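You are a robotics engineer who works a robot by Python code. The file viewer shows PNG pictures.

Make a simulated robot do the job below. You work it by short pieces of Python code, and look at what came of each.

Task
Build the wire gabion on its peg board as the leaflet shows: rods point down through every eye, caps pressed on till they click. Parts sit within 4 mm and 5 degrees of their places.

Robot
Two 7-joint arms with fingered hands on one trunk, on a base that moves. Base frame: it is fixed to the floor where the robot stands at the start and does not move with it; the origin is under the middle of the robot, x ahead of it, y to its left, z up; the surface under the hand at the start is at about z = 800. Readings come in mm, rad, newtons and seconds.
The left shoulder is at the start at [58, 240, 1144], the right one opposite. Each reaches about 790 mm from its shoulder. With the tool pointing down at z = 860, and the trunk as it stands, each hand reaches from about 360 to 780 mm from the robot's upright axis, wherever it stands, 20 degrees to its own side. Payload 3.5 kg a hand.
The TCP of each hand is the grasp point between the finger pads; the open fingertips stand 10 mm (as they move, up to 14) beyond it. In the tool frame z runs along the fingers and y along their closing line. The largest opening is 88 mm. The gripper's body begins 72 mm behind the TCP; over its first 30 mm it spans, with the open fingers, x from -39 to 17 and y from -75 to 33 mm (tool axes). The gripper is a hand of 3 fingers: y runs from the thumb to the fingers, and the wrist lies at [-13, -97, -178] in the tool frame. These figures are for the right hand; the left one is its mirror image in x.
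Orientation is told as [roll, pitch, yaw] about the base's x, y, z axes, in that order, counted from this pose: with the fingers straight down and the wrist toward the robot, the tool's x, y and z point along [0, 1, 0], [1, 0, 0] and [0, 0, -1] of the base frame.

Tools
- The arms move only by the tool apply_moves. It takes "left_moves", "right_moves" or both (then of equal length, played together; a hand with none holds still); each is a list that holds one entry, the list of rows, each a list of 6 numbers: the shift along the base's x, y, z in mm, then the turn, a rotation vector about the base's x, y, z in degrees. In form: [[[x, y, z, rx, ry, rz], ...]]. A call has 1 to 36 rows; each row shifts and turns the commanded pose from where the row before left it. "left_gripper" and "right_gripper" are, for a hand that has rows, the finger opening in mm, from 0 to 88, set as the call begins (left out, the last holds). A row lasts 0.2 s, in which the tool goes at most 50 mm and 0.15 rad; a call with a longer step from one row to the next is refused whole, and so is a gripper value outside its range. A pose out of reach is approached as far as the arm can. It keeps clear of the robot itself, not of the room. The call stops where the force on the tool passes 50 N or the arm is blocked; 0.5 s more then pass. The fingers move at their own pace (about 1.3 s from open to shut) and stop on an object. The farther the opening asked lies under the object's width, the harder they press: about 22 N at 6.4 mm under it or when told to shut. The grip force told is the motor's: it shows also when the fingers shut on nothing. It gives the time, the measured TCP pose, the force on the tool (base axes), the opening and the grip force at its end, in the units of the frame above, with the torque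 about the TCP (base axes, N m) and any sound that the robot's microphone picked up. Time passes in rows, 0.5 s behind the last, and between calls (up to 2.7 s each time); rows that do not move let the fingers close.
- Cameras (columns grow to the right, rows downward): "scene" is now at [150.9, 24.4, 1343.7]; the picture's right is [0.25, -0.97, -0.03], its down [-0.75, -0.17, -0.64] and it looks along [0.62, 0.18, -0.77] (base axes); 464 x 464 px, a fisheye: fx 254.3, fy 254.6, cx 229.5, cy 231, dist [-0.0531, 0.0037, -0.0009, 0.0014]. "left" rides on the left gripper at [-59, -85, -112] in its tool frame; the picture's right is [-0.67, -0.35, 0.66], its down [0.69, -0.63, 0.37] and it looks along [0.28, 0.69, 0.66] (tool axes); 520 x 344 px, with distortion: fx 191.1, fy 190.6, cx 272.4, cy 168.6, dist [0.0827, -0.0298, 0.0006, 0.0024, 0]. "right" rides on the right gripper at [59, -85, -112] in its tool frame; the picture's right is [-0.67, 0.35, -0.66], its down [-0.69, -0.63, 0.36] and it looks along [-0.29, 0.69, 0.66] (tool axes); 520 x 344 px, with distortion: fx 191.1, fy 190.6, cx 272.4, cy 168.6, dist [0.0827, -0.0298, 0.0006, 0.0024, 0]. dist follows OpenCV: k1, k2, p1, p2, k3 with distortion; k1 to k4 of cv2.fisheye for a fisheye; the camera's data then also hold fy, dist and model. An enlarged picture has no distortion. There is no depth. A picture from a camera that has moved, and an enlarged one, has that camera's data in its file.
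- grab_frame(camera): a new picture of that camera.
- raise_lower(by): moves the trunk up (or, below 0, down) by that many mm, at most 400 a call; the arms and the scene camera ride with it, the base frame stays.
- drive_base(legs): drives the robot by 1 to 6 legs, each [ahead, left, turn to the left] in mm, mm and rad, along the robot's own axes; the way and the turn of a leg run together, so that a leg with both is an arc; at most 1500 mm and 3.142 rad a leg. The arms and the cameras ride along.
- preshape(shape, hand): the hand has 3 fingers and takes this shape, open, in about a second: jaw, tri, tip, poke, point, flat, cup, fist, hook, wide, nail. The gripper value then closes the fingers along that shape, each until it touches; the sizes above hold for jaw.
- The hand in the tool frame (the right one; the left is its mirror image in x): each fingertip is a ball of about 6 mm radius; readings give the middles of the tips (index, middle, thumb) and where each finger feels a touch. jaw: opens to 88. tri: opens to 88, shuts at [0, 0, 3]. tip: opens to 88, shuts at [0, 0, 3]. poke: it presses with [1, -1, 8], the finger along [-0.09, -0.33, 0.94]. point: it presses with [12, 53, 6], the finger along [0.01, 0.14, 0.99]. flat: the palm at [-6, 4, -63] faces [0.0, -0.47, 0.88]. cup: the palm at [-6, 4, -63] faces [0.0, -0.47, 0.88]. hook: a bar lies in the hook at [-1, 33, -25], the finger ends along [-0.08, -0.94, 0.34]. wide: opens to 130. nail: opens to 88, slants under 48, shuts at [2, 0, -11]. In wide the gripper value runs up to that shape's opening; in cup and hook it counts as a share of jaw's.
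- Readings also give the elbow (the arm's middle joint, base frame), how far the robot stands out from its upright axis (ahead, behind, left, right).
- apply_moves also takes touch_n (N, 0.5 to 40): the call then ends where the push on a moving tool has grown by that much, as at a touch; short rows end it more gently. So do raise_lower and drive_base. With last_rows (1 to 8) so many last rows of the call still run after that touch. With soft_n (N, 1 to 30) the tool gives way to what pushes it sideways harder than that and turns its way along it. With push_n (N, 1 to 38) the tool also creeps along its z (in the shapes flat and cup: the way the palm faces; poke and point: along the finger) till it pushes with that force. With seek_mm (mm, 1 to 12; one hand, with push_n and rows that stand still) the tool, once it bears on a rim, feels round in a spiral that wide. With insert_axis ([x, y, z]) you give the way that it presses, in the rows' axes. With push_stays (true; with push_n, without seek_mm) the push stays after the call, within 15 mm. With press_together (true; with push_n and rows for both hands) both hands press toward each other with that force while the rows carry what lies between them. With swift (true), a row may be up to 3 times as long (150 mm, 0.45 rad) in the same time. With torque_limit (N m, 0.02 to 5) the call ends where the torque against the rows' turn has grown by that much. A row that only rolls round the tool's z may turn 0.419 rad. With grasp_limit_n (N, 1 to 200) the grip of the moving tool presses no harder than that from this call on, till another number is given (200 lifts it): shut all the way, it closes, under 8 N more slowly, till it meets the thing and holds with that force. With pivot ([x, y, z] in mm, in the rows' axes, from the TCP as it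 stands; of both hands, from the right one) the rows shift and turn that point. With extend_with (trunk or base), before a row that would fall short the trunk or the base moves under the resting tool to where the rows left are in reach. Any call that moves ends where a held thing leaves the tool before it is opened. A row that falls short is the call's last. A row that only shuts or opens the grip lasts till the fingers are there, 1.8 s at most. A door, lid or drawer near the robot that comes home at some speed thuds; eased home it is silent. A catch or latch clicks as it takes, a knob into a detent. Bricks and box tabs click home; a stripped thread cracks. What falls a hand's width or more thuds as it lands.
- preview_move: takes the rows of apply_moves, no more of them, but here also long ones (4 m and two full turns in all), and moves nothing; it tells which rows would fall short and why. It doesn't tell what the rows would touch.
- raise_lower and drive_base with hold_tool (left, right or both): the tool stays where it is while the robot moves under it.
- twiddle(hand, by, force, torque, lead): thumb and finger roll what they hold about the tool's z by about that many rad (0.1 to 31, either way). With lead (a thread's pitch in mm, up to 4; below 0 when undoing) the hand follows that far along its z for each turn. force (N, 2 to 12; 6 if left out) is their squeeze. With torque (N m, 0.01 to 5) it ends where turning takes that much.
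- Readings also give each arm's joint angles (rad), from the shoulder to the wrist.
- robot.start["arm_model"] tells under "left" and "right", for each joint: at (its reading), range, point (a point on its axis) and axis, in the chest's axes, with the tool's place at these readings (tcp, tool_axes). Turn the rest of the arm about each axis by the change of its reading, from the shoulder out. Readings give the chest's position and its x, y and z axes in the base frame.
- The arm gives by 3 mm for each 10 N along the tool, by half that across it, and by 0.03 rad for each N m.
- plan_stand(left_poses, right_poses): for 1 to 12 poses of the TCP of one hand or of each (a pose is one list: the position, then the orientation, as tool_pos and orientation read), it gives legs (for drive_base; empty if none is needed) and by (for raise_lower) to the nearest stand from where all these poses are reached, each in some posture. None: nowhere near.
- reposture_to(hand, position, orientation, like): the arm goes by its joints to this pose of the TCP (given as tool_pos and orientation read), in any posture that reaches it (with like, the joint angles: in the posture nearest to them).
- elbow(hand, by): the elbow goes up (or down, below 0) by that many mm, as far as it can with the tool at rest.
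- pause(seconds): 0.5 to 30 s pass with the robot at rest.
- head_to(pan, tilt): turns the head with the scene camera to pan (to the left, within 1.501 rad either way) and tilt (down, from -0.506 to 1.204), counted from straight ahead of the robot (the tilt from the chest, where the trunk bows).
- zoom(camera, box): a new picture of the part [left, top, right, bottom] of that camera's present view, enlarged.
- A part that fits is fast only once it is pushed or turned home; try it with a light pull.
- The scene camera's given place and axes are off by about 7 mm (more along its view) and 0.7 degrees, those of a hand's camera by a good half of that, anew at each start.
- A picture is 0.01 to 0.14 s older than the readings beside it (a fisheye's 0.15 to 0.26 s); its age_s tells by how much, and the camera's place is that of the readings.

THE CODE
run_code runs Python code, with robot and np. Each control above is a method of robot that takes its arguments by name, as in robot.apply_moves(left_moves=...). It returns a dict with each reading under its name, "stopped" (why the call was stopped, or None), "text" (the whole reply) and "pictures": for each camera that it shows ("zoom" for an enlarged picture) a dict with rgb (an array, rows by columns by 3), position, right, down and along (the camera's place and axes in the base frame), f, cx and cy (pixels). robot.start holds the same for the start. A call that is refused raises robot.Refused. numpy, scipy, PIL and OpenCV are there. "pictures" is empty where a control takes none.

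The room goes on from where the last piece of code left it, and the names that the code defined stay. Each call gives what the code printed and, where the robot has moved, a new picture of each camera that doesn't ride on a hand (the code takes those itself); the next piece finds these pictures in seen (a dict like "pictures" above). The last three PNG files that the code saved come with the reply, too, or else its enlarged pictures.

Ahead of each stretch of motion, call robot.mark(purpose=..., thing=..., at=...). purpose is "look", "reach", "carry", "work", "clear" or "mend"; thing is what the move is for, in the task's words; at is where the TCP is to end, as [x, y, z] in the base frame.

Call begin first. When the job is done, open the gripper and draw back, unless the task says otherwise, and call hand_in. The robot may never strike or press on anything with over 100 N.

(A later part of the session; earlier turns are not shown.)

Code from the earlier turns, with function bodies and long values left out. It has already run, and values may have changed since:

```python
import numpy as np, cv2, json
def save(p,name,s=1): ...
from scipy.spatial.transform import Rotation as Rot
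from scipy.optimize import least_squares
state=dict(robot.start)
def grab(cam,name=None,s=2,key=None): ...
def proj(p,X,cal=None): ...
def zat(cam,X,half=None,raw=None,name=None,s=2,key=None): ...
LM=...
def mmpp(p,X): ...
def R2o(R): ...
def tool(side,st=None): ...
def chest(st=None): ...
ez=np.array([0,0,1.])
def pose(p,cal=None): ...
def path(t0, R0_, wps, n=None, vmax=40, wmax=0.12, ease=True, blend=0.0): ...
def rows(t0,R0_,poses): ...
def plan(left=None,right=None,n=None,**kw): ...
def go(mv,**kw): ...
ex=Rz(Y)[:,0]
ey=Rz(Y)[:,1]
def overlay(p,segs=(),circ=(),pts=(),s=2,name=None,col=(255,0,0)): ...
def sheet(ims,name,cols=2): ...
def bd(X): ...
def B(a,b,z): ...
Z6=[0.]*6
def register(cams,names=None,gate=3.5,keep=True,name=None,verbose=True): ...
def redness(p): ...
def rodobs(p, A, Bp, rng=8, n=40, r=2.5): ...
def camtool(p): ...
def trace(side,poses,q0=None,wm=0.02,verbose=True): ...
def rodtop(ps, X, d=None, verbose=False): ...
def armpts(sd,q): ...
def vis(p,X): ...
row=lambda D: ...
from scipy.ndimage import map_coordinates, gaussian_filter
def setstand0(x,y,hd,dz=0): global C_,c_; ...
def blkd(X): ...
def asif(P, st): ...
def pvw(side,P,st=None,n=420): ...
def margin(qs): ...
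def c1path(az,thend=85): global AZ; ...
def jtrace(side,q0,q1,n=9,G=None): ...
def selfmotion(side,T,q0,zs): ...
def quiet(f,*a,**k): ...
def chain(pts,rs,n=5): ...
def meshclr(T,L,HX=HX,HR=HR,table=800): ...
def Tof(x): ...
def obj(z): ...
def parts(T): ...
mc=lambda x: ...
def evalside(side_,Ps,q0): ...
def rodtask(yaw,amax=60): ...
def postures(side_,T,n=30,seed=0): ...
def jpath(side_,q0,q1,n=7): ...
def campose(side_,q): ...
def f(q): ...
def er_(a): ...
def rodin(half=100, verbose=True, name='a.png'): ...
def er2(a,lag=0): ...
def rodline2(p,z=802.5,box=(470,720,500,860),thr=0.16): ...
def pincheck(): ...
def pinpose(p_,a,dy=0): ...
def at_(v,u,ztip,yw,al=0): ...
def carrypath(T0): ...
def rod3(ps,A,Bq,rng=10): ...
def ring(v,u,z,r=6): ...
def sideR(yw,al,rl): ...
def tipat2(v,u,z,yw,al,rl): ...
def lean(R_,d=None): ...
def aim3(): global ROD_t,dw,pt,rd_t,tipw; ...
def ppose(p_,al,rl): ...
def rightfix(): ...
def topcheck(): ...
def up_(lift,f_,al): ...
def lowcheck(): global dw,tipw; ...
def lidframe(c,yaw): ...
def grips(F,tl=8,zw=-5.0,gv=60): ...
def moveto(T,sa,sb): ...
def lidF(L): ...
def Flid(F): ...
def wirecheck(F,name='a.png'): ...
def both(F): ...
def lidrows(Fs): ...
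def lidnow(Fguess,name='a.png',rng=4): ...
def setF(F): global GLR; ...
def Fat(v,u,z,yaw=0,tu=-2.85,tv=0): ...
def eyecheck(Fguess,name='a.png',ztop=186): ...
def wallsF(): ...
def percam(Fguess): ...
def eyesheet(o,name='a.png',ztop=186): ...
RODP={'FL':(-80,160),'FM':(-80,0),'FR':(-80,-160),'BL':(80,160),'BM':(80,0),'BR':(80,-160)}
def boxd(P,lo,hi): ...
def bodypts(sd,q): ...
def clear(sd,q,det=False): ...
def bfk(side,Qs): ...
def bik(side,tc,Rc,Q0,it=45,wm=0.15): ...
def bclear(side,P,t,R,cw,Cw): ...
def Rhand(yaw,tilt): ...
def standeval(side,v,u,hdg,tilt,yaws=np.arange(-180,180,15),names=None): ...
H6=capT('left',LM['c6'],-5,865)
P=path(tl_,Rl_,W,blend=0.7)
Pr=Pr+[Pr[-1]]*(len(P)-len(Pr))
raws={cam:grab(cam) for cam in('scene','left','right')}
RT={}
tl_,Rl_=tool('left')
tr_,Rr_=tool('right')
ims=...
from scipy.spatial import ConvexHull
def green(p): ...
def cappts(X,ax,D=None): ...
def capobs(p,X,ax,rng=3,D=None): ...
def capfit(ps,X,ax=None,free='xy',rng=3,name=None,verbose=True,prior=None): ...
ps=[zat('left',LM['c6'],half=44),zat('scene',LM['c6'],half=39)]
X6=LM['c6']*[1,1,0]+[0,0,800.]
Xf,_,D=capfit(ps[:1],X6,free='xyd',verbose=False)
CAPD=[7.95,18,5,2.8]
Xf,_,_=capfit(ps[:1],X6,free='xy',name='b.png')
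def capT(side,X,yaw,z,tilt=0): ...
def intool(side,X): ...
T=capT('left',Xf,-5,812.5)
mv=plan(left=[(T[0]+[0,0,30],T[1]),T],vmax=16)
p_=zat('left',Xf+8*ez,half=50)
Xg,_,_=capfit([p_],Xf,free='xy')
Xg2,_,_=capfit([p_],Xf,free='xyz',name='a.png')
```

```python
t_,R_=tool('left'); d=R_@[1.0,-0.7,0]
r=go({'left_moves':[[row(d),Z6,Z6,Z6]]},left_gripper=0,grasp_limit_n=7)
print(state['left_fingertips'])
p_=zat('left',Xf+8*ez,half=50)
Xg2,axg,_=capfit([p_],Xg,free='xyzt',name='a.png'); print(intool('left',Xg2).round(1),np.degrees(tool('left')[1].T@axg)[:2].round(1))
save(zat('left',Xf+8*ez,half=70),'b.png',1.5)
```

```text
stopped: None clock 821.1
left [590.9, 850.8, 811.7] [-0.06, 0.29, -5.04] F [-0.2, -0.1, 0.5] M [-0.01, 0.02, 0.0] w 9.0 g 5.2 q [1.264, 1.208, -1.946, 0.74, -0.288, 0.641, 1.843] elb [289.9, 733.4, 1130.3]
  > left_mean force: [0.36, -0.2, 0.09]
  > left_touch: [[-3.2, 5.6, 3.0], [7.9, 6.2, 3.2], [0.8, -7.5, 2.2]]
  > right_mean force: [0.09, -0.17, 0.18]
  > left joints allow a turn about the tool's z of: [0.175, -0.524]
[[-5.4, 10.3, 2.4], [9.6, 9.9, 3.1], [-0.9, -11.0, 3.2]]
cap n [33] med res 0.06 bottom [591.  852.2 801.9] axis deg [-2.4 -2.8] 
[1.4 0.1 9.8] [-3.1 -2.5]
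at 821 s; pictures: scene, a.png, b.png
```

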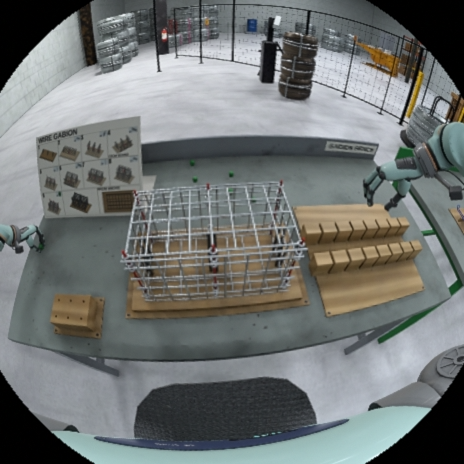

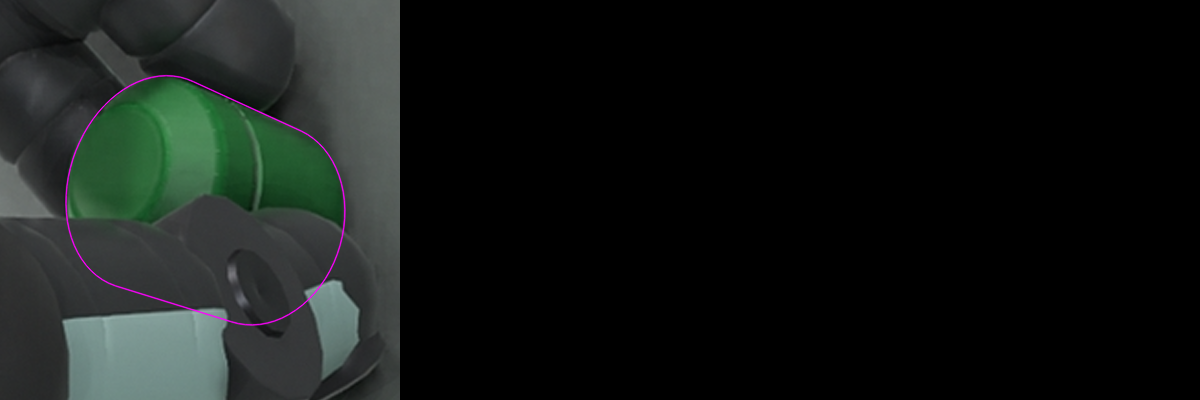

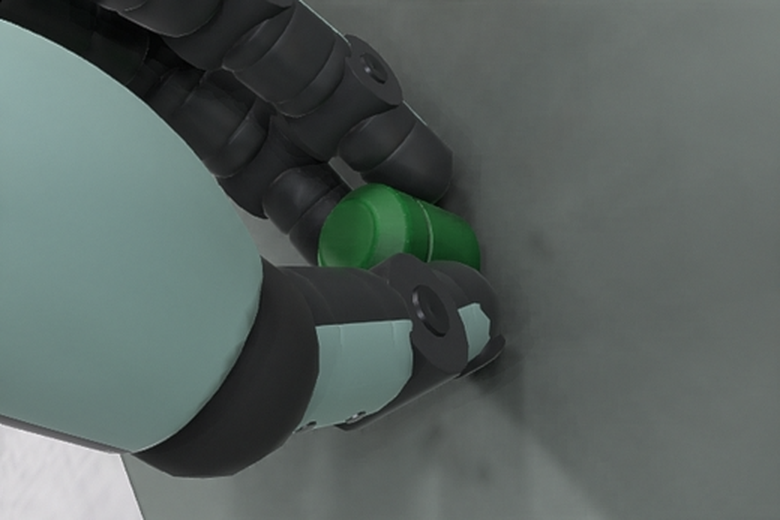

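```python
t_,R_=tool('left'); yp=-100
HV=capT('left',RT['FR'],yp,1027)
W2=[(t_+[0,-5,60],R_),(np.array([520,600,1060.]),Rhand(-55,0)),capT('left',B(-80,-125,0),yp,1052),HV]
P2=path(t_,R_,W2,blend=0.7,vmax=42); qs2,tx=evalside('left',P2,state['left_joint angles']); print(len(P2),tx,[round(clear('left',q_)) for q_ in qs2]); print([bd(p[0]).round(0).tolist() for p in P2[8:]])
robot.mark(purpose='carry',thing='cap',at=[float(x) for x in HV[0]])
r=go({'left_moves':[rows(t_,R_,P2)+[Z6]]},grasp_limit_n=12)
print(state['left_fingertips'])
def capview(side,k,name='a.png',cams=None,cb=None):
    t,R=tool(side); sx=1 if side=='right' else -1; Xc=t+R@(cb if cb is not None else [-2.5*sx,0.3,11.8]); X=RT[k]; cams=cams or [side,'scene','left' if side=='right' else 'right']
    ps=[]
    for cam in cams:
        raw=grab(cam); Rr,tr=pose(raw)
        if (X-tr)@Rr[:,2]<20: continue
        p=zat(cam,(X+Xc)/2,half=(50 if cam==side else None),raw=raw)
        if p is not None: ps.append(p)
    ims=[]
    for p in ps:
        c=proj(p,(X+Xc)/2+3*ez)[0]; h=30/mmpp(p,X); M=np.array([[230/h,0,230-c[0]*230/h],[0,230/h,230-c[1]*230/h]]); ims.append(cv2.warpAffine(np.asarray(p['rgb']).astype(np.uint8),M,(460,460),flags=cv2.INTER_CUBIC))
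    sheet(ims,name,cols=3); return ps,Xc
ps,Xc=capview('left','FR')
```

```text
22 err 0.1 min|q6| 0.61 margins [0.93, 0.8, 0.55, 0.54, 1.73, 1.79, 0.62] maxstep 0.17 [76, 113, 117, 122, 130, 137, 146, 159, 173, 167, 137, 112, 94, 88, 87, 87, 86, 85, 85, 83, 71, 58]
[[8.0, 344.0, 227.0], [-2.0, 307.0, 239.0], [-10.0, 267.0, 239.0], [-17.0, 225.0, 239.0], [-25.0, 184.0, 238.0], [-33.0, 143.0, 237.0], [-40.0, 102.0, 236.0], [-48.0, 60.0, 236.0], [-55.0, 19.0, 235.0], [-63.0, -22.0, 234.0], [-71.0, -63.0, 234.0], [-78.0, -104.0, 232.0], [-82.0, -142.0, 220.0], [-81.0, -159.0, 207.0]]
stopped: None clock 826.7
left [479.6, 110.5, 1027.9] [-0.11, -0.23, -100.32] F [0.1, -0.2, 0.3] M [0.01, 0.0, -0.01] w 7.3 g 11.6 q [2.108, 0.398, -1.7, 1.466, -0.855, 0.815, 2.176] elb [400.1, 454.6, 1287.3]
  > left_touch: [[-0.6, 4.1, 2.2], [7.9, 7.8, 2.5], [1.6, -4.8, 2.5]]
  > left joints allow a turn about the tool's z of: [1.047, -0.524]
[[-5.1, 6.0, 2.4], [10.8, 10.9, 4.0], [-0.4, -8.5, 2.6]]
at 827 s; pictures: scene, a.png
```

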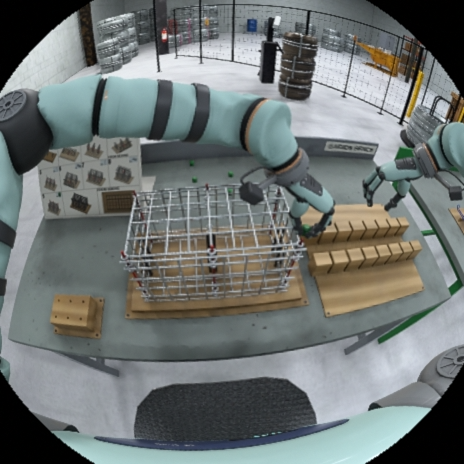

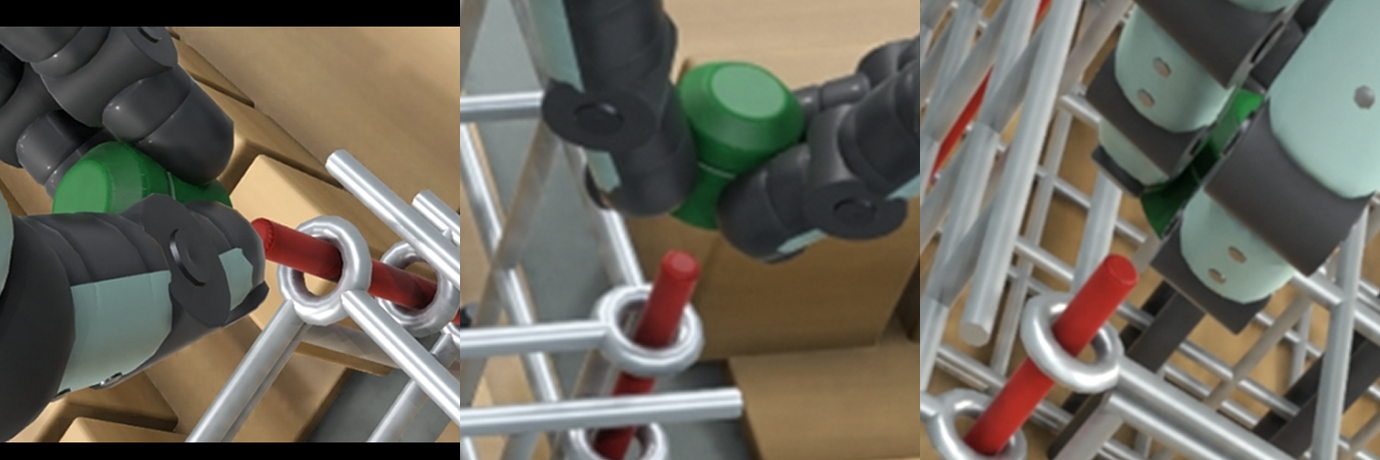

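```python
def capobs(p,X,ax,rng=3,D=None):
    uv=proj(p,cappts(X,ax,D)); hu=uv[ConvexHull(uv).vertices]; hu=np.vstack([hu,hu[:1]]); s=np.r_[0,np.cumsum(np.linalg.norm(np.diff(hu,axis=0),axis=1))]
    ss=np.linspace(0,s[-1],90,endpoint=False); f=lambda s_:np.c_[np.interp(s_%s[-1],s,hu[:,0]),np.interp(s_%s[-1],s,hu[:,1])]
    c=f(ss); tg=f(ss+s[-1]/200)-f(ss-s[-1]/200); n=np.c_[tg[:,1],-tg[:,0]]; n/=np.linalg.norm(n,axis=1)[:,None]; n*=np.sign(((c-c.mean(0))*n).sum(1))[:,None]
    k=mmpp(p,X); L=np.arange(-rng-1,rng+1,0.05)/k; g=green(p); gy,gx=np.gradient(cv2.GaussianBlur(g,(0,0),0.3/k)); out=[]
    for ci,ni in zip(c,n):
        pr=map_coordinates(g,[ci[1]+L*ni[1],ci[0]+L*ni[0]],order=1,mode='nearest'); hi=pr.max(); lo=np.median(pr[-20:])
        if hi<0.25 or hi-lo<0.17: continue
        i=len(pr)-1-np.argmax(pr[::-1]>(hi+lo)/2); e=ci+L[i]*ni
        gg=-np.array([map_coordinates(a_,[[e[1]],[e[0]]],order=1,mode='nearest')[0] for a_ in(gx,gy)]); gg/=np.linalg.norm(gg)+1e-9
        if 3<i<len(pr)-4 and gg@ni>0.93: out.append((e,ni))
    return out,k
def capdraw(ps,X,ax,rod=None,name='a.png',h0=24):
    ims=[]; a=np.cross(ax,[1,0,0.]); a/=np.linalg.norm(a); b=np.cross(ax,a); th=np.linspace(0,2*np.pi,50)[:,None]; cir=np.cos(th)*a+np.sin(th)*b
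    for p in ps:
        c=proj(p,X+2*ax)[0]; h=h0/mmpp(p,X); M=np.array([[230/h,0,230-c[0]*230/h],[0,230/h,230-c[1]*230/h]]); im=cv2.warpAffine(np.asarray(p['rgb']).astype(np.uint8),M,(460,460),flags=cv2.INTER_CUBIC)
        f=lambda Y: np.round((proj(p,Y)@M[:,:2].T+M[:,2])*16).astype(np.int32)
        for r_,hh,col in((CAPD[0]-0.3,0.3,(255,0,255)),(CAPD[0],CAPD[1]-CAPD[3],(255,0,255)),(CAPD[2],CAPD[1],(255,0,255)),(2.5,0,(0,255,255))): cv2.polylines(im,[f(X+r_*cir+hh*ax)],False,col,1,cv2.LINE_AA,4)
        if rod is not None: cv2.polylines(im,[f(rod+2.2*(np.cos(th)*ex+np.sin(th)*ey))],False,(255,255,0),1,cv2.LINE_AA,4); cv2.polylines(im,[f(np.array([rod,rod+(X[2]-rod[2])*ez]))],False,(255,255,0),1,cv2.LINE_AA,4)
        ims.append(im)
    sheet(ims,name,cols=3)
register(['scene','right','left'],verbose=True)
ps,Xc=capview('left','FR',cb=[5,0.5,11.8])
Y,e=rodtop(ps,RT['FR']); print('rod',(Y-RT['FR']).round(1),e.round(1))
Xb,axb,_=capfit(ps,Xc,free='xyzt',rng=2.5); print('in tool',intool('left',Xb).round(1),np.degrees(tool('left')[1].T@axb)[:2].round(1),'cap-rod',(Xb-Y).round(1))
capdraw(ps,Xb,axb,Y)
```

```text
scene fix [ 0.7 -0.6 -0. ] [-0.8 -1.  -0. ] {'sFL': 0.1, 'sFR': 0.1, 'sBL': 1.4, 'sBR': 0.9, 'rFL': 0.1, 'rFR': 0.2, 'bFL': 0.2, 'bFR': 0.1, 'bBR': 0.3}
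right fix [-0.7  1.5 -1.8] [ 0.  -0.8 -0.7] {'sFL': 0.2, 'sFR': 0.2, 'sBR': 0.3, 'rFL': 0.1, 'bFR': 0.1, 'bBR': 0.2}
left fix [ 0.3 -0.8 -0.3] [-0.1  0.2  0.2] {'sFR': 0.2, 'rFL': 0.3, 'rFR': 0.1, 'rBL': 0.1}
rod [-0.5  0.5 -0.6] [1.  0.9 0.4]
cap n [37, 35, 11] med res 0.19 bottom [ 486.1  107.8 1018. ] axis deg [ 2.6 -8.2] 
in tool [6.9 1.4 9.9] [4.  7.9] cap-rod [ 3.5  0.8 13.2]
at 827 s; pictures: a.png
```

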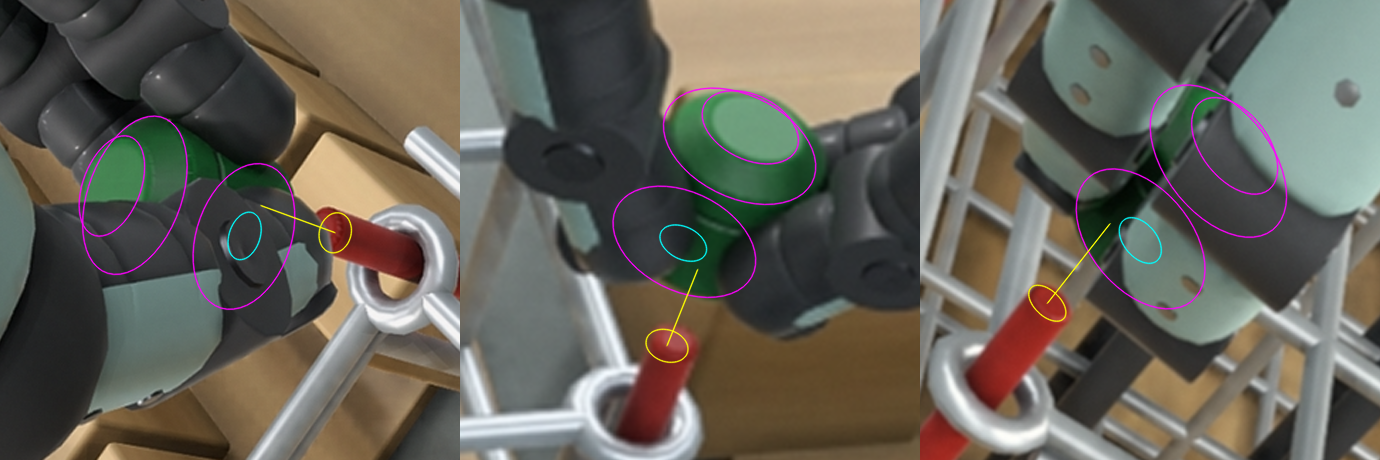

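```python
def roduv(p,X,d=-ez):
    ob=rodobs(p,X+d*3,X+d*11,rng=4,n=10)
    if len(ob)<3: ob=rodobs(p,X+d*4,X+d*30,rng=4,n=14); s=np.array([o_[0] for o_ in ob])*26+4
    else: s=np.array([o_[0] for o_ in ob])*8+3
    if len(ob)<3: return None
    R,t=pose(p); m=ob[0][2]; o0=np.median([(o_[1]-(X+d*si))@m for o_,si in zip(ob,s)]); v=(X-t)/np.linalg.norm(X-t); a=np.cross(v,m); a*=np.sign(-a@d)
    L=np.arange(-8,9,0.05); uv=proj(p,X+o0*m+L[:,None]*a); pr=map_coordinates(redness(p),[uv[:,1],uv[:,0]],order=1,mode='nearest')
    th=0.5*np.median(pr[40:130]); i0=40+int(np.argmax(pr[40:130]>th)); i=i0+int(np.argmax(pr[i0:]<th)); e=L[i]-2.1*abs(v@d)
    return proj(p,X+o0*m+e*a)[0]
def rodalign(ps,Y):
    out=[]
    for p in ps:
        uv=roduv(p,Y)
        if uv is None: print(p['cam'],'no rod'); out.append(p); continue
        d=proj(p,Y)[0]-uv; q=dict(p); im=np.asarray(p['rgb']).astype(np.uint8); q['rgb']=cv2.warpAffine(im,np.array([[1,0,d[0]],[0,1,d[1]]]),im.shape[1::-1],flags=cv2.INTER_LINEAR,borderMode=cv2.BORDER_REPLICATE)
        print(p['cam'],'shift mm',(d*mmpp(p,Y)).round(1),end='; '); out.append(q)
    print(); return out
pa_=rodalign(ps,Y)
Xb,axb,_=capfit(pa_,Xb,axb,free='xyzt',rng=1.8); print('cap-rod',(Xb-Y).round(1))
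tc_,Rc_=camtool(ps[0]); print('in tool by camera',(Rc_.T@(Xb-tc_)).round(1), (tc_-tool('left')[0]).round(1))
capdraw(pa_,Xb,axb,Y)
```

```text
left shift mm [-0.8 -0.3]; scene shift mm [-1.   0.5]; right shift mm [-0.5  0.1]; 
cap n [38, 35, 11] med res 0.27 bottom [ 485.7  107.9 1017.7] axis deg [ 3.1 -9.3] 
cap-rod [ 3.1  0.9 12.9]
in tool by camera [ 5.1  0.7 10.5] [ 1.2 -1.   0.3]
at 827 s; pictures: a.png
```

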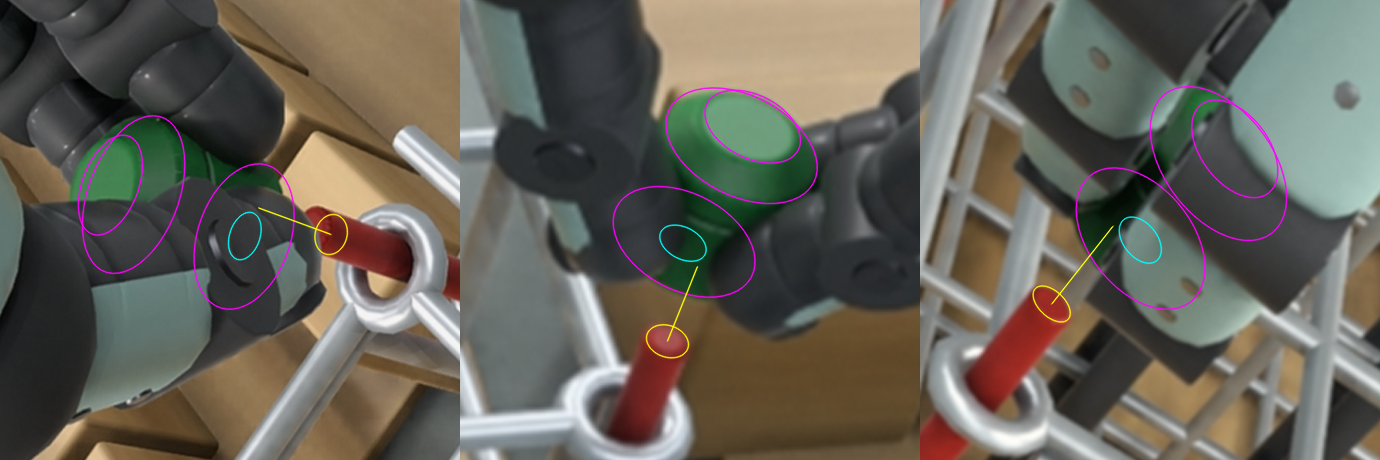

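```python
pb_=[ps[0]]+pa_[1:]
Xb,axb,_=capfit(pb_,Xb,axb,free='xyzt',rng=1.5); print('cap-rod',(Xb-Y).round(1))
capdraw(pb_,Xb,axb,Y,name='a.png',h0=16)
X0_,ax0_,_=capfit(pb_,Xb+8*axb-8*ez,ez,free='xyz',rng=2); print('cap-rod',(X0_-Y).round(1))
capdraw(pb_,X0_,ax0_,Y,name='b.png',h0=16)
```

```text
cap n [38, 36, 10] med res 0.19 bottom [ 485.8  108.2 1017.6] axis deg [  4.1 -11.7] 
cap-rod [ 3.2  1.2 12.8]
cap n [38, 33, 11] med res 0.18 bottom [ 486.4  106.  1017.1] axis deg [-0. -0.] 
cap-rod [ 3.8 -1.  12.3]
at 827 s; pictures: a.png, b.png
```

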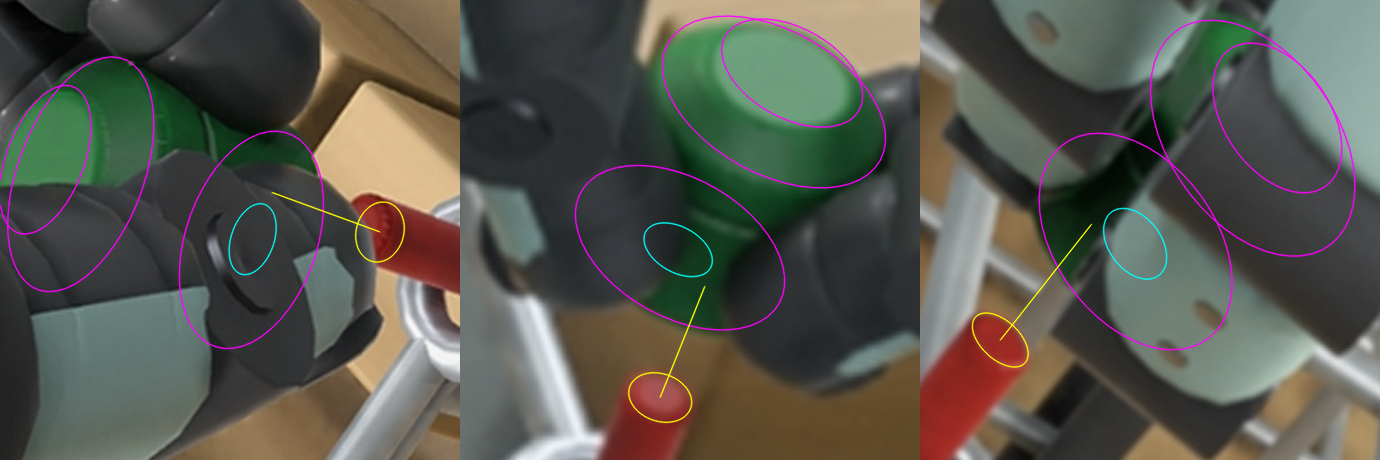

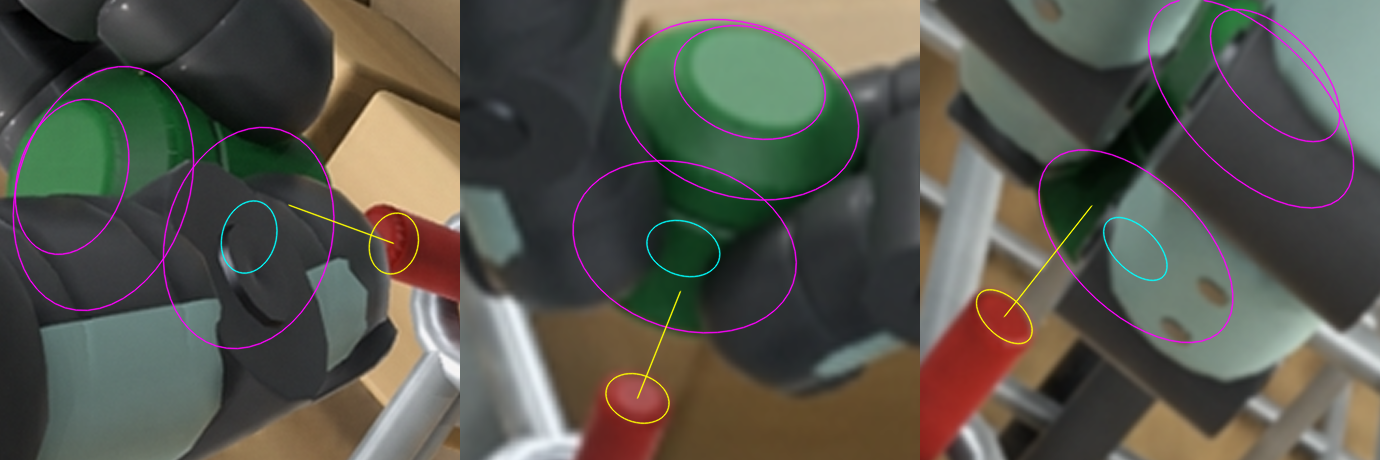

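```python
def capmove(side,Xb,axb,Xt,n=3,extra=1):
    t,R=tool(side); w=np.cross(axb,ez); Q=Rot.from_rotvec(w/np.linalg.norm(w)*np.arcsin(np.linalg.norm(w)) if np.linalg.norm(w)>1e-9 else np.zeros(3)).as_matrix()
    T=(Xt+Q@(t-Xb),Q@R); return {side+'_moves':[rows(t,R,path(t,R,[T],n=n))+[Z6]*extra]}
axm=np.r_[np.radians([2,-5.5]),1]; axm/=np.linalg.norm(axm); Xm=Y+[3.5,0.1,12.5]
r=go(capmove('left',Xm,axm,Y+3*ez))
print(state['left_fingertips'])
register(['scene','right','left'],verbose=False)
ps,_=capview('left','FR',cb=[5,0.5,11.8])
Xb,axb,_=capfit(ps,Y+3*ez,free='xyzt',rng=2,prior=[0.01,0.01,0.01,0.15,0.15]); print('cap-rod',(Xb-Y).round(1))
capdraw(ps,Xb,axb,Y,name='a.png',h0=20)
```

```text
stopped: None clock 827.9
left [477.0, 108.8, 1017.2] [2.92, -5.39, -100.27] F [-0.3, 0.2, 0.2] M [-0.02, -0.02, -0.04] w 7.3 g 12.3 q [2.056, 0.45, -1.691, 1.573, -0.862, 0.648, 2.211] elb [403.6, 476.8, 1276.6]
  > left_touch: [[-1.3, 4.2, 1.1], [7.8, 7.7, 3.0], [2.1, -5.5, 1.8]]
  > left joints allow a turn about the tool's z of: [1.222, -0.873]
[[-5.1, 6.0, 2.4], [10.8, 10.9, 4.0], [-0.4, -8.5, 2.6]]
cap n [37, 47, 13] med res 0.16 bottom [ 482.7  107.8 1007.7] axis deg [ 0.  -0.9] 
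cap-rod [0.1 0.8 2.8]
at 828 s; pictures: scene, a.png
```

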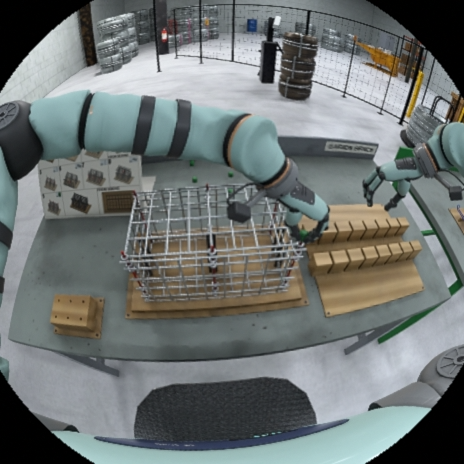

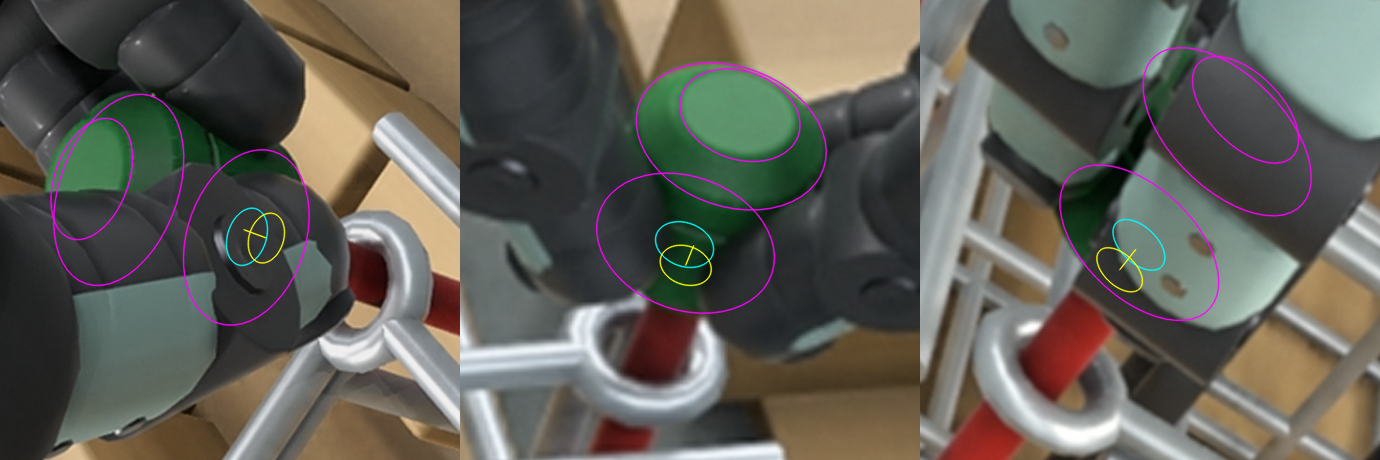

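```python
t_,R_=tool('left')
robot.mark(purpose='work',thing='cap',at=[float(x) for x in t_-14*ez])
r=go({'left_moves':[[row([0,-1.3,-0.5])]+[row([0,0,-1.5])]*8+[Z6]]},touch_n=3)
print(state['left_fingertips'], 'down',(tool('left')[0]-t_).round(1))
register(['scene','right','left'],verbose=False)
ps,_=capview('left','FR',cb=[5,0.5,11.8],name='b.png')
Xb2,axb2,_=capfit(ps,Xb+tool('left')[0]-t_,free='xyzt',rng=2,prior=[0.01,0.01,0.01,0.1,0.1]); print('cap-rod',(Xb2-Y).round(1))
capdraw(ps,Xb2,axb2,Y,name='a.png',h0=20)
```

```text
stopped: None clock 830.4
left [478.1, 108.3, 1005.8] [2.92, -5.39, -100.27] F [-0.3, 0.0, 1.1] M [-0.01, 0.0, -0.01] w 7.9 g 12.4 q [2.037, 0.436, -1.703, 1.566, -0.866, 0.627, 2.208] elb [407.0, 479.8, 1271.6]
  > left_touch: [[-0.8, 4.0, 2.1], [8.1, 7.8, 3.6], [1.4, -5.8, 2.1]]
  > left joints allow a turn about the tool's z of: [1.222, -0.873]
[[-5.1, 6.0, 2.4], [10.1, 10.2, 2.9], [-0.4, -8.5, 2.6]] down [  1.1  -0.5 -11.4]
cap n [36, 44, 7] med res 0.18 bottom [482.5 106.8 995.8] axis deg [ 0.1 -0.3] 
cap-rod [-0.1 -0.2 -9.1]
at 830 s; pictures: scene, b.png, a.png
```

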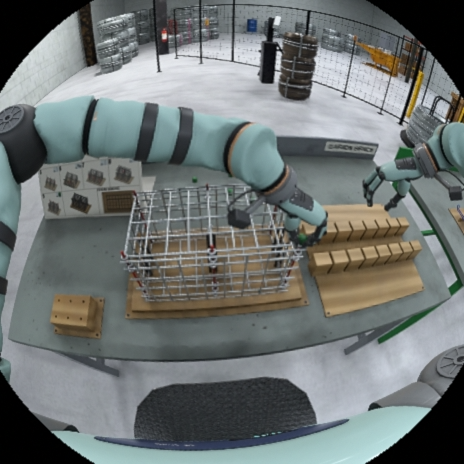

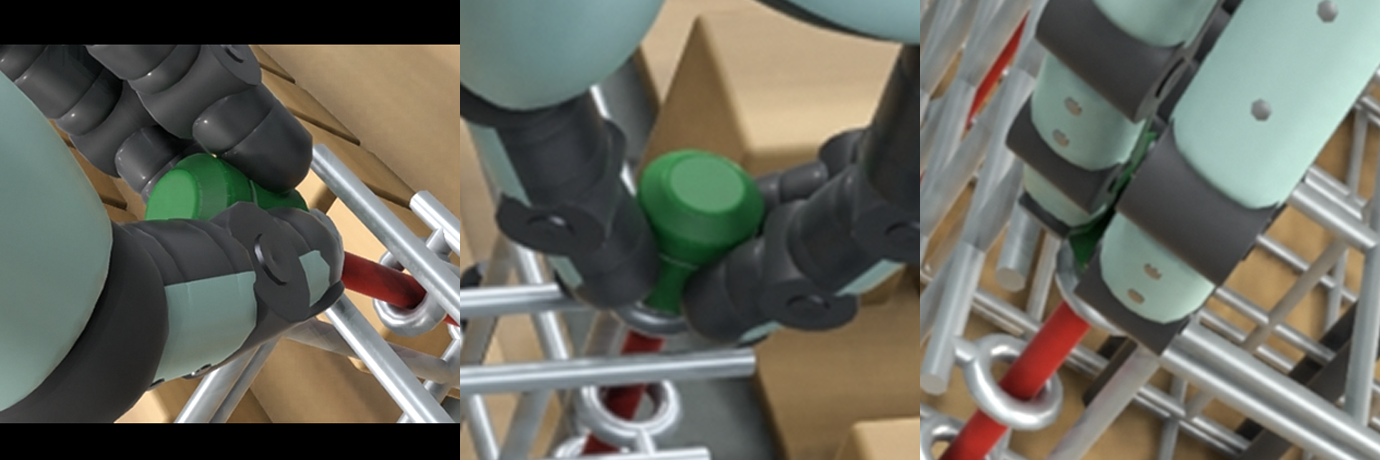

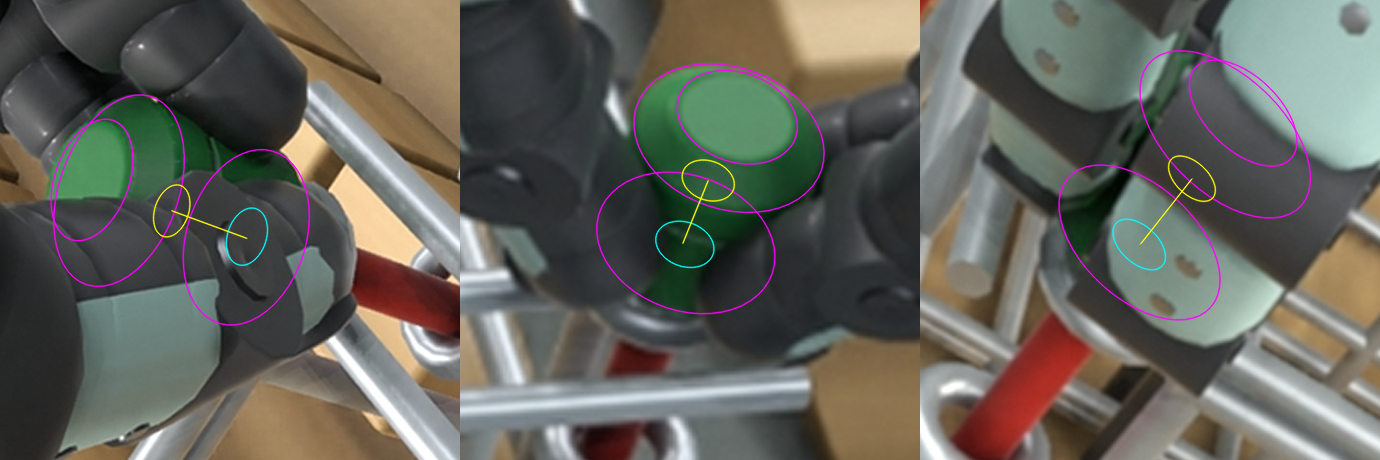

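```python
t1_,R_=tool('left')
r=go({'left_moves':[[row([0,0,-0.8])]*9+[Z6]]},touch_n=12)
print(state['left_fingertips'], 'down',(tool('left')[0]-t1_).round(1))
register(['scene','right','left'],verbose=False)
ps,_=capview('left','FR',cb=[5,0.5,11.8],name='b.png')
Xb3,axb3,_=capfit(ps,Xb2+tool('left')[0]-t1_,free='xyzt',rng=2,prior=[0.01,0.01,0.01,0.1,0.1]); print('cap-rod',(Xb3-Y).round(1))
capdraw(ps,Xb3,axb3,Y,name='a.png',h0=20)
```

```text
stopped: None clock 832.7
left [476.7, 109.3, 1001.8] [2.98, -5.39, -100.32] F [-0.5, -0.4, 11.1] M [0.01, -0.06, 0.03] w 8.1 g 12.3 q [2.032, 0.433, -1.707, 1.566, -0.867, 0.616, 2.21] elb [406.7, 476.5, 1269.1]
  > left_touch: [[-1.6, 3.5, 2.9], [7.9, 7.4, 2.5], [0.5, -5.4, 2.0]]
  > left joints allow a turn about the tool's z of: [1.222, -0.698]
  > heard: snap
[[-5.1, 6.0, 2.4], [10.1, 10.2, 2.9], [-1.0, -8.3, 2.4]] down [-1.4  1.  -4. ]
cap n [35, 48, 7] med res 0.21 bottom [481.9 107.2 994.8] axis deg [ 0.1 -0.6] 
cap-rod [ -0.6   0.1 -10. ]
at 833 s; pictures: scene, b.png, a.png
```

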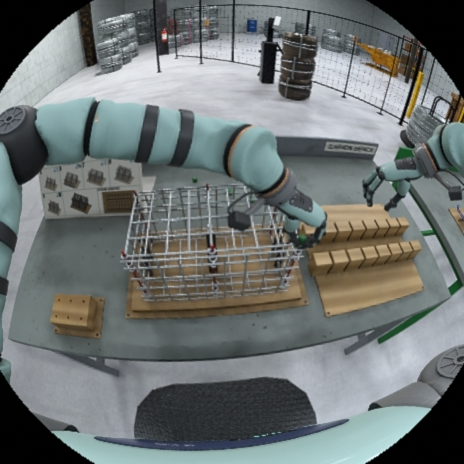

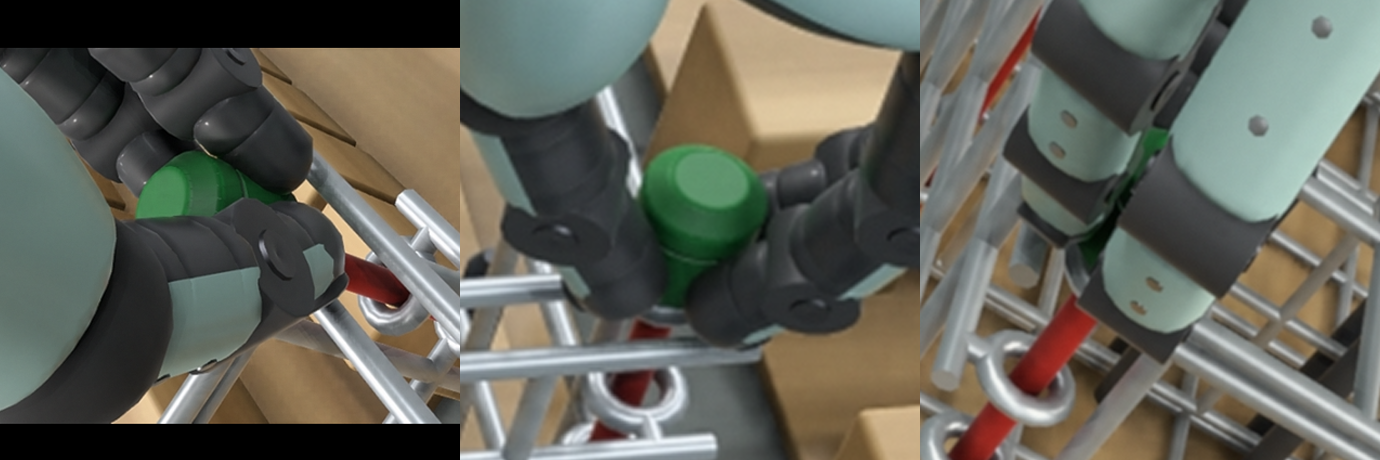

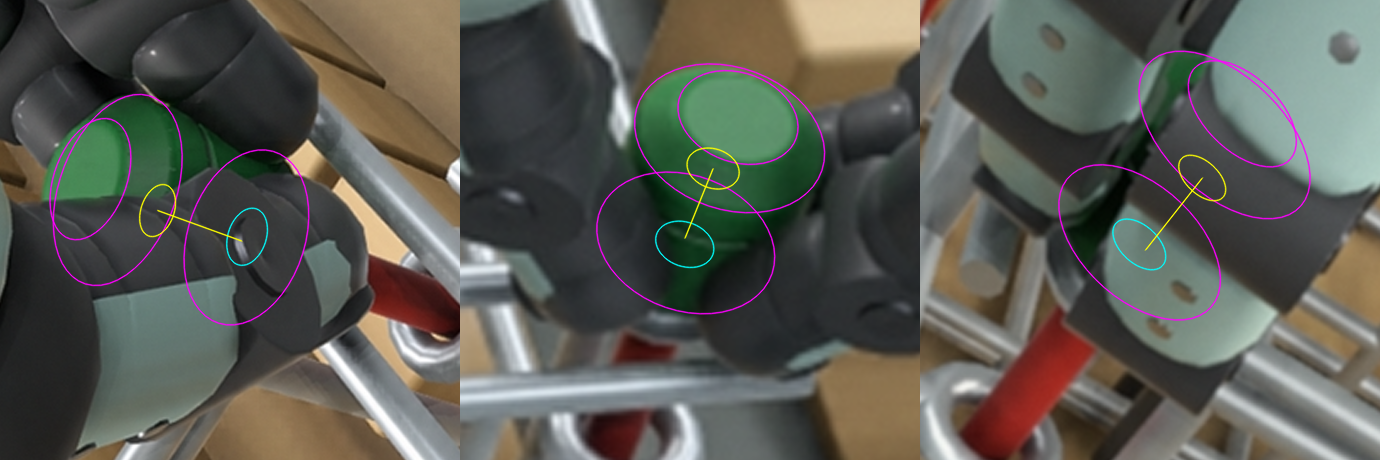

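```python
CAPZ={'FR':Xb3.copy()}
RT['BL']=B(80.3,160.8,185.6)
def st_of(v,u,hdg): X=B(v,u,0); return (X[0],X[1],hdg+5.12)
def pickpath(T0,k,yw,tilt=0,zh=850):
    Tp=capT('right',LM[k],yw,zh,tilt); y0=np.degrees(R2o(T0[1]))[2]; a=bd(T0[0]); b=bd(Tp[0])
    s=np.clip((185-a[0])/(b[0]-a[0]),0.3,0.95); m=a+(b-a)*s; W=[]
    if a[2]<215: W.append((T0[0]*[1,1,0]+[0,0,1052],T0[1]))
    W+=[(B(m[0],m[1],235),Rhand(y0+(yw-y0)*0.7,tilt)),(Tp[0]+[0,0,70]-8*ex,Tp[1]),Tp]
    return path(*T0,W,blend=0.8,vmax=42)
def placepath(T0,k,yw,tilt=0):
    Tp=capT('right',RT[k],yw,1027,tilt); y0=np.degrees(R2o(T0[1]))[2]; a=bd(T0[0]); b=bd(Tp[0])
    s=np.clip((185-a[0])/(b[0]-a[0]),0.05,0.7); m=a+(b-a)*s; d=(a-b)*[1,1,0]; d/=np.linalg.norm(d)
    W=[(T0[0]+[0,0,90]-8*ex,T0[1]),(B(m[0],m[1],238),Rhand(y0+(yw-y0)*0.3,tilt)),(B(*(b+28*d)[:2],236),Tp[1]),Tp]
    return path(*T0,W,blend=0.8,vmax=42)
def simjob(st,jobs,T0,q0,verbose=True):
    setstand0(*st); T=T0; q=q0; out=[]
    for ck,y1,rk,y2,*tl in jobs:
        tl=tl[0] if tl else 0
        Pa=pickpath(T,ck,y1,tl); Pa+=path(*Pa[-1],[capT('right',LM[ck],y1,812,tl)],n=2); Pb=placepath(Pa[-1],rk,y2,tl); Pb+=path(*Pb[-1],[capT('right',RT[rk],y2,1003,tl)],n=2)
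        for nm,Pp in((ck,Pa),(rk,Pb)):
            qs,tx=evalside('right',Pp,q); q=qs[-1]; cl=[clear('right',q_) for q_ in qs]
            if verbose: print(nm,len(Pp),tx,'clear %.0f'%min(cl[1:-1]),'end %.0f'%cl[-1],q.round(2).tolist(),'elb',bd(armpts('right',q)[0][3]).round(0))
            out.append(Pp)
        T=Pb[-1]
    return out,q
x,y,hd=state['robot x, y, heading']; sa=(x,y,np.degrees(hd))
for v_,u_,h_ in((-455,-170,56),(-455,-190,54)):
    st=st_of(v_,u_,h_); T0=moveto(tool('right'),sa,st); print(st,bd(T0[0]).round(0),np.degrees(R2o(T0[1])).round(0))
    out,q=simjob(st,[('c4',105,'FM',135),('c3',80,'FL',105),('c2',60,'BR',95),('c1',55,'BM',90)],T0,state['right_joint angles'])
c_,C_=chest()
```

```text
(np.float64(109.59983333918535), np.float64(63.34572956175586), 61.12) [ 51. -10. 245.] [ -0.   0. 125.]
c4 13 err 0.9 min|q6| 0.87 margins [1.31, 0.55, 0.56, 0.6, 0.0, 1.58, 1.79] maxstep 0.77 clear 68 end 55 [0.16, 1.5, -0.47, 1.32, 2.58, -0.99, -1.11] elb [  46. -392.  295.]
FM 17 err 0.1 min|q6| 1.03 margins [0.93, 0.93, 2.06, 0.17, 0.22, 1.2, 1.96] maxstep 0.23 clear 46 end 34 [0.53, 1.41, -0.2, 2.34, 2.2, -1.39, 0.06] elb [  68. -339.  299.]
c3 16 err 0.1 min|q6| 1.24 margins [1.35, 1.03, 2.3, 0.18, 0.48, 1.28, 2.69] maxstep 0.15 clear 48 end 46 [0.26, 1.02, 0.08, 1.26, 1.7, -1.24, -0.31] elb [  26. -344.  181.]
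FL 18 err 0.1 min|q6| 1.27 margins [1.38, 1.12, 1.97, 0.46, 0.78, 1.18, 2.12] maxstep 0.10 clear 12 end 4 [1.02, 0.95, -0.59, 2.06, 1.67, -1.64, 0.85] elb [  65. -175.  254.]
c2 19 err 0.1 min|q6| 1.08 margins [1.57, 1.09, 1.97, 0.46, 0.97, 1.18, 2.12] maxstep 0.14 clear 37 end 42 [0.53, 1.05, -0.07, 0.83, 1.61, -1.08, -0.26] elb [  53. -291.  207.]
BR 16 err 0.1 min|q6| 1.11 margins [0.75, 1.14, 1.63, 0.33, 0.55, 1.11, 2.59] maxstep 0.18 clear 47 end 35 [-0.4, 1.12, 0.87, 2.19, 2.21, -1.72, 0.16] elb [ -38. -481.  237.]
c1 16 err 0.1 min|q6| 0.99 margins [0.74, 0.98, 1.61, 0.34, 0.56, 1.13, 2.45] maxstep 0.28 clear -21 end -30 [0.81, 0.91, -0.3, 0.72, 1.35, -0.99, 0.04] elb [  55. -206.  212.]
BM 15 err 0.1 min|q6| 1.05 margins [1.43, 1.07, 2.27, 0.43, 0.86, 1.36, 2.24] maxstep 0.18 clear 2 end 34 [0.27, 1.39, 0.09, 2.09, 1.87, -1.43, 0.5] elb [  54. -373.  284.]
(np.float64(111.38325556803917), np.float64(43.42540312985142), 59.12) [ 56. -48. 245.] [ -0.   0. 123.]
c4 12 err 0.1 min|q6| 1.22 margins [1.29, 0.65, 2.25, 0.61, 0.05, 1.56, 2.18] maxstep 0.13 clear 74 end 55 [0.21, 1.24, -0.17, 1.28, 2.22, -1.25, -0.82] elb [  32. -409.  231.]
FM 17 err 0.1 min|q6| 1.27 margins [1.27, 1.01, 2.28, 0.24, 0.29, 1.15, 2.23] maxstep 0.12 clear 46 end 34 [0.68, 1.23, -0.29, 2.27, 2.17, -1.55, 0.16] elb [  69. -328.  264.]
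c3 16 err 0.1 min|q6| 1.22 margins [1.54, 1.12, 2.28, 0.25, 0.54, 1.25, 2.71] maxstep 0.12 clear 52 end 49 [0.39, 1.01, -0.04, 1.21, 1.68, -1.22, -0.29] elb [  31. -350.  183.]
FL 18 err 0.1 min|q6| 1.25 margins [1.53, 1.2, 1.92, 0.57, 0.83, 1.17, 2.16] maxstep 0.10 clear 10 end 3 [1.09, 0.85, -0.64, 1.95, 1.65, -1.64, 0.81] elb [  54. -179.  252.]
c2 19 err 0.1 min|q6| 1.05 margins [1.76, 1.19, 1.93, 0.57, 1.01, 1.17, 2.15] maxstep 0.14 clear 35 end 45 [0.67, 1.01, -0.19, 0.75, 1.6, -1.05, -0.26] elb [  55. -293.  213.]
BR 16 err 0.1 min|q6| 1.09 margins [0.87, 1.05, 1.78, 0.34, 0.6, 1.18, 2.58] maxstep 0.19 clear 47 end 35 [-0.29, 1.21, 0.73, 2.17, 2.16, -1.65, 0.19] elb [ -22. -495.  248.]
c1 16 err 0.1 min|q6| 0.95 margins [0.86, 0.95, 1.77, 0.35, 0.61, 1.2, 2.4] maxstep 0.26 clear -16 end -22 [0.97, 0.81, -0.37, 0.52, 1.34, -0.95, -0.05] elb [  49. -194.  226.]
BM 15 err 0.1 min|q6| 1.01 margins [1.66, 1.17, 2.19, 0.48, 0.9, 1.29, 2.21] maxstep 0.20 clear 4 end 34 [0.51, 1.35, -0.13, 2.03, 1.84, -1.45, 0.53] elb [  61. -372.  281.]
at 833 s; pictures: none, as the robot has not moved
```

```python
c_,C_=chest()
cases=[('left',[2.037,1.091,-2.033,1.475,-0.536,1.026,1.52],P[3:],[1.449,1.319,-2.066,0.908,-0.37,0.618,1.972]),
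('right',[1.025,1.215,-0.586,2.04,2.375,-1.396,-0.173],Pr[3:],[0.67,1.752,-0.36,1.927,2.587,-1.34,-0.337]),
('left',[1.264,1.208,-1.946,0.74,-0.288,0.641,1.843],P2,[2.108,0.398,-1.7,1.466,-0.855,0.815,2.176])]
for sd,qa_,Pp,qb_ in cases:
    print(sd,'real',qb_,armpts(sd,qb_)[0][3].round(0))
    for wm in(0,0.004,0.008,0.02):
        q=trace(sd,Pp,q0=qa_,wm=wm,verbose=False)[-1]; print('   ',wm,q.round(2).tolist(),armpts(sd,q)[0][3].round(0))
print(robot.preview_move(right_moves=[[row([0,0,20])]])['text'])
```

```text
left real [1.449, 1.319, -2.066, 0.908, -0.37, 0.618, 1.972] [ 276.  735. 1183.]
    0 [1.45, 1.28, -2.15, 0.84, -0.23, 0.65, 1.86] [ 285.  729. 1177.]
    0.004 [1.44, 1.28, -2.11, 0.84, -0.27, 0.65, 1.89] [ 283.  730. 1175.]
    0.008 [1.4, 1.29, -2.02, 0.84, -0.37, 0.66, 1.94] [ 279.  733. 1172.]
    0.02 [1.29, 1.32, -1.78, 0.85, -0.63, 0.69, 2.05] [ 269.  739. 1160.]
right real [0.67, 1.752, -0.36, 1.927, 2.587, -1.34, -0.337] [ 243. -281. 1216.]
    0 [0.7, 1.74, -0.39, 1.93, 2.58, -1.34, -0.33] [ 247. -280. 1213.]
    0.004 [0.69, 1.73, -0.38, 1.93, 2.57, -1.35, -0.32] [ 247. -280. 1212.]
    0.008 [0.66, 1.71, -0.33, 1.92, 2.56, -1.37, -0.3] [ 248. -281. 1206.]
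    0.02 [0.54, 1.54, -0.08, 1.92, 2.49, -1.57, -0.13] [ 260. -281. 1158.]
left real [2.108, 0.398, -1.7, 1.466, -0.855, 0.815, 2.176] [ 401.  455. 1289.]
    0 [2.13, 0.39, -1.75, 1.46, -0.77, 0.79, 2.13] [ 399.  450. 1295.]
    0.004 [2.12, 0.39, -1.73, 1.46, -0.81, 0.8, 2.15] [ 400.  452. 1291.]
    0.008 [2.09, 0.39, -1.69, 1.46, -0.89, 0.82, 2.19] [ 403.  456. 1283.]
    0.02 [2.02, 0.4, -1.6, 1.46, -1.04, 0.88, 2.26] [ 409.  463. 1267.]
every row is in reach
right fingertips at the last pose, as now bent (base frame): [[523.0, -30.0, 1082.0], [537.0, -35.0, 1082.0], [515.0, -69.0, 1082.0]]
at 833 s; pictures: scene
```

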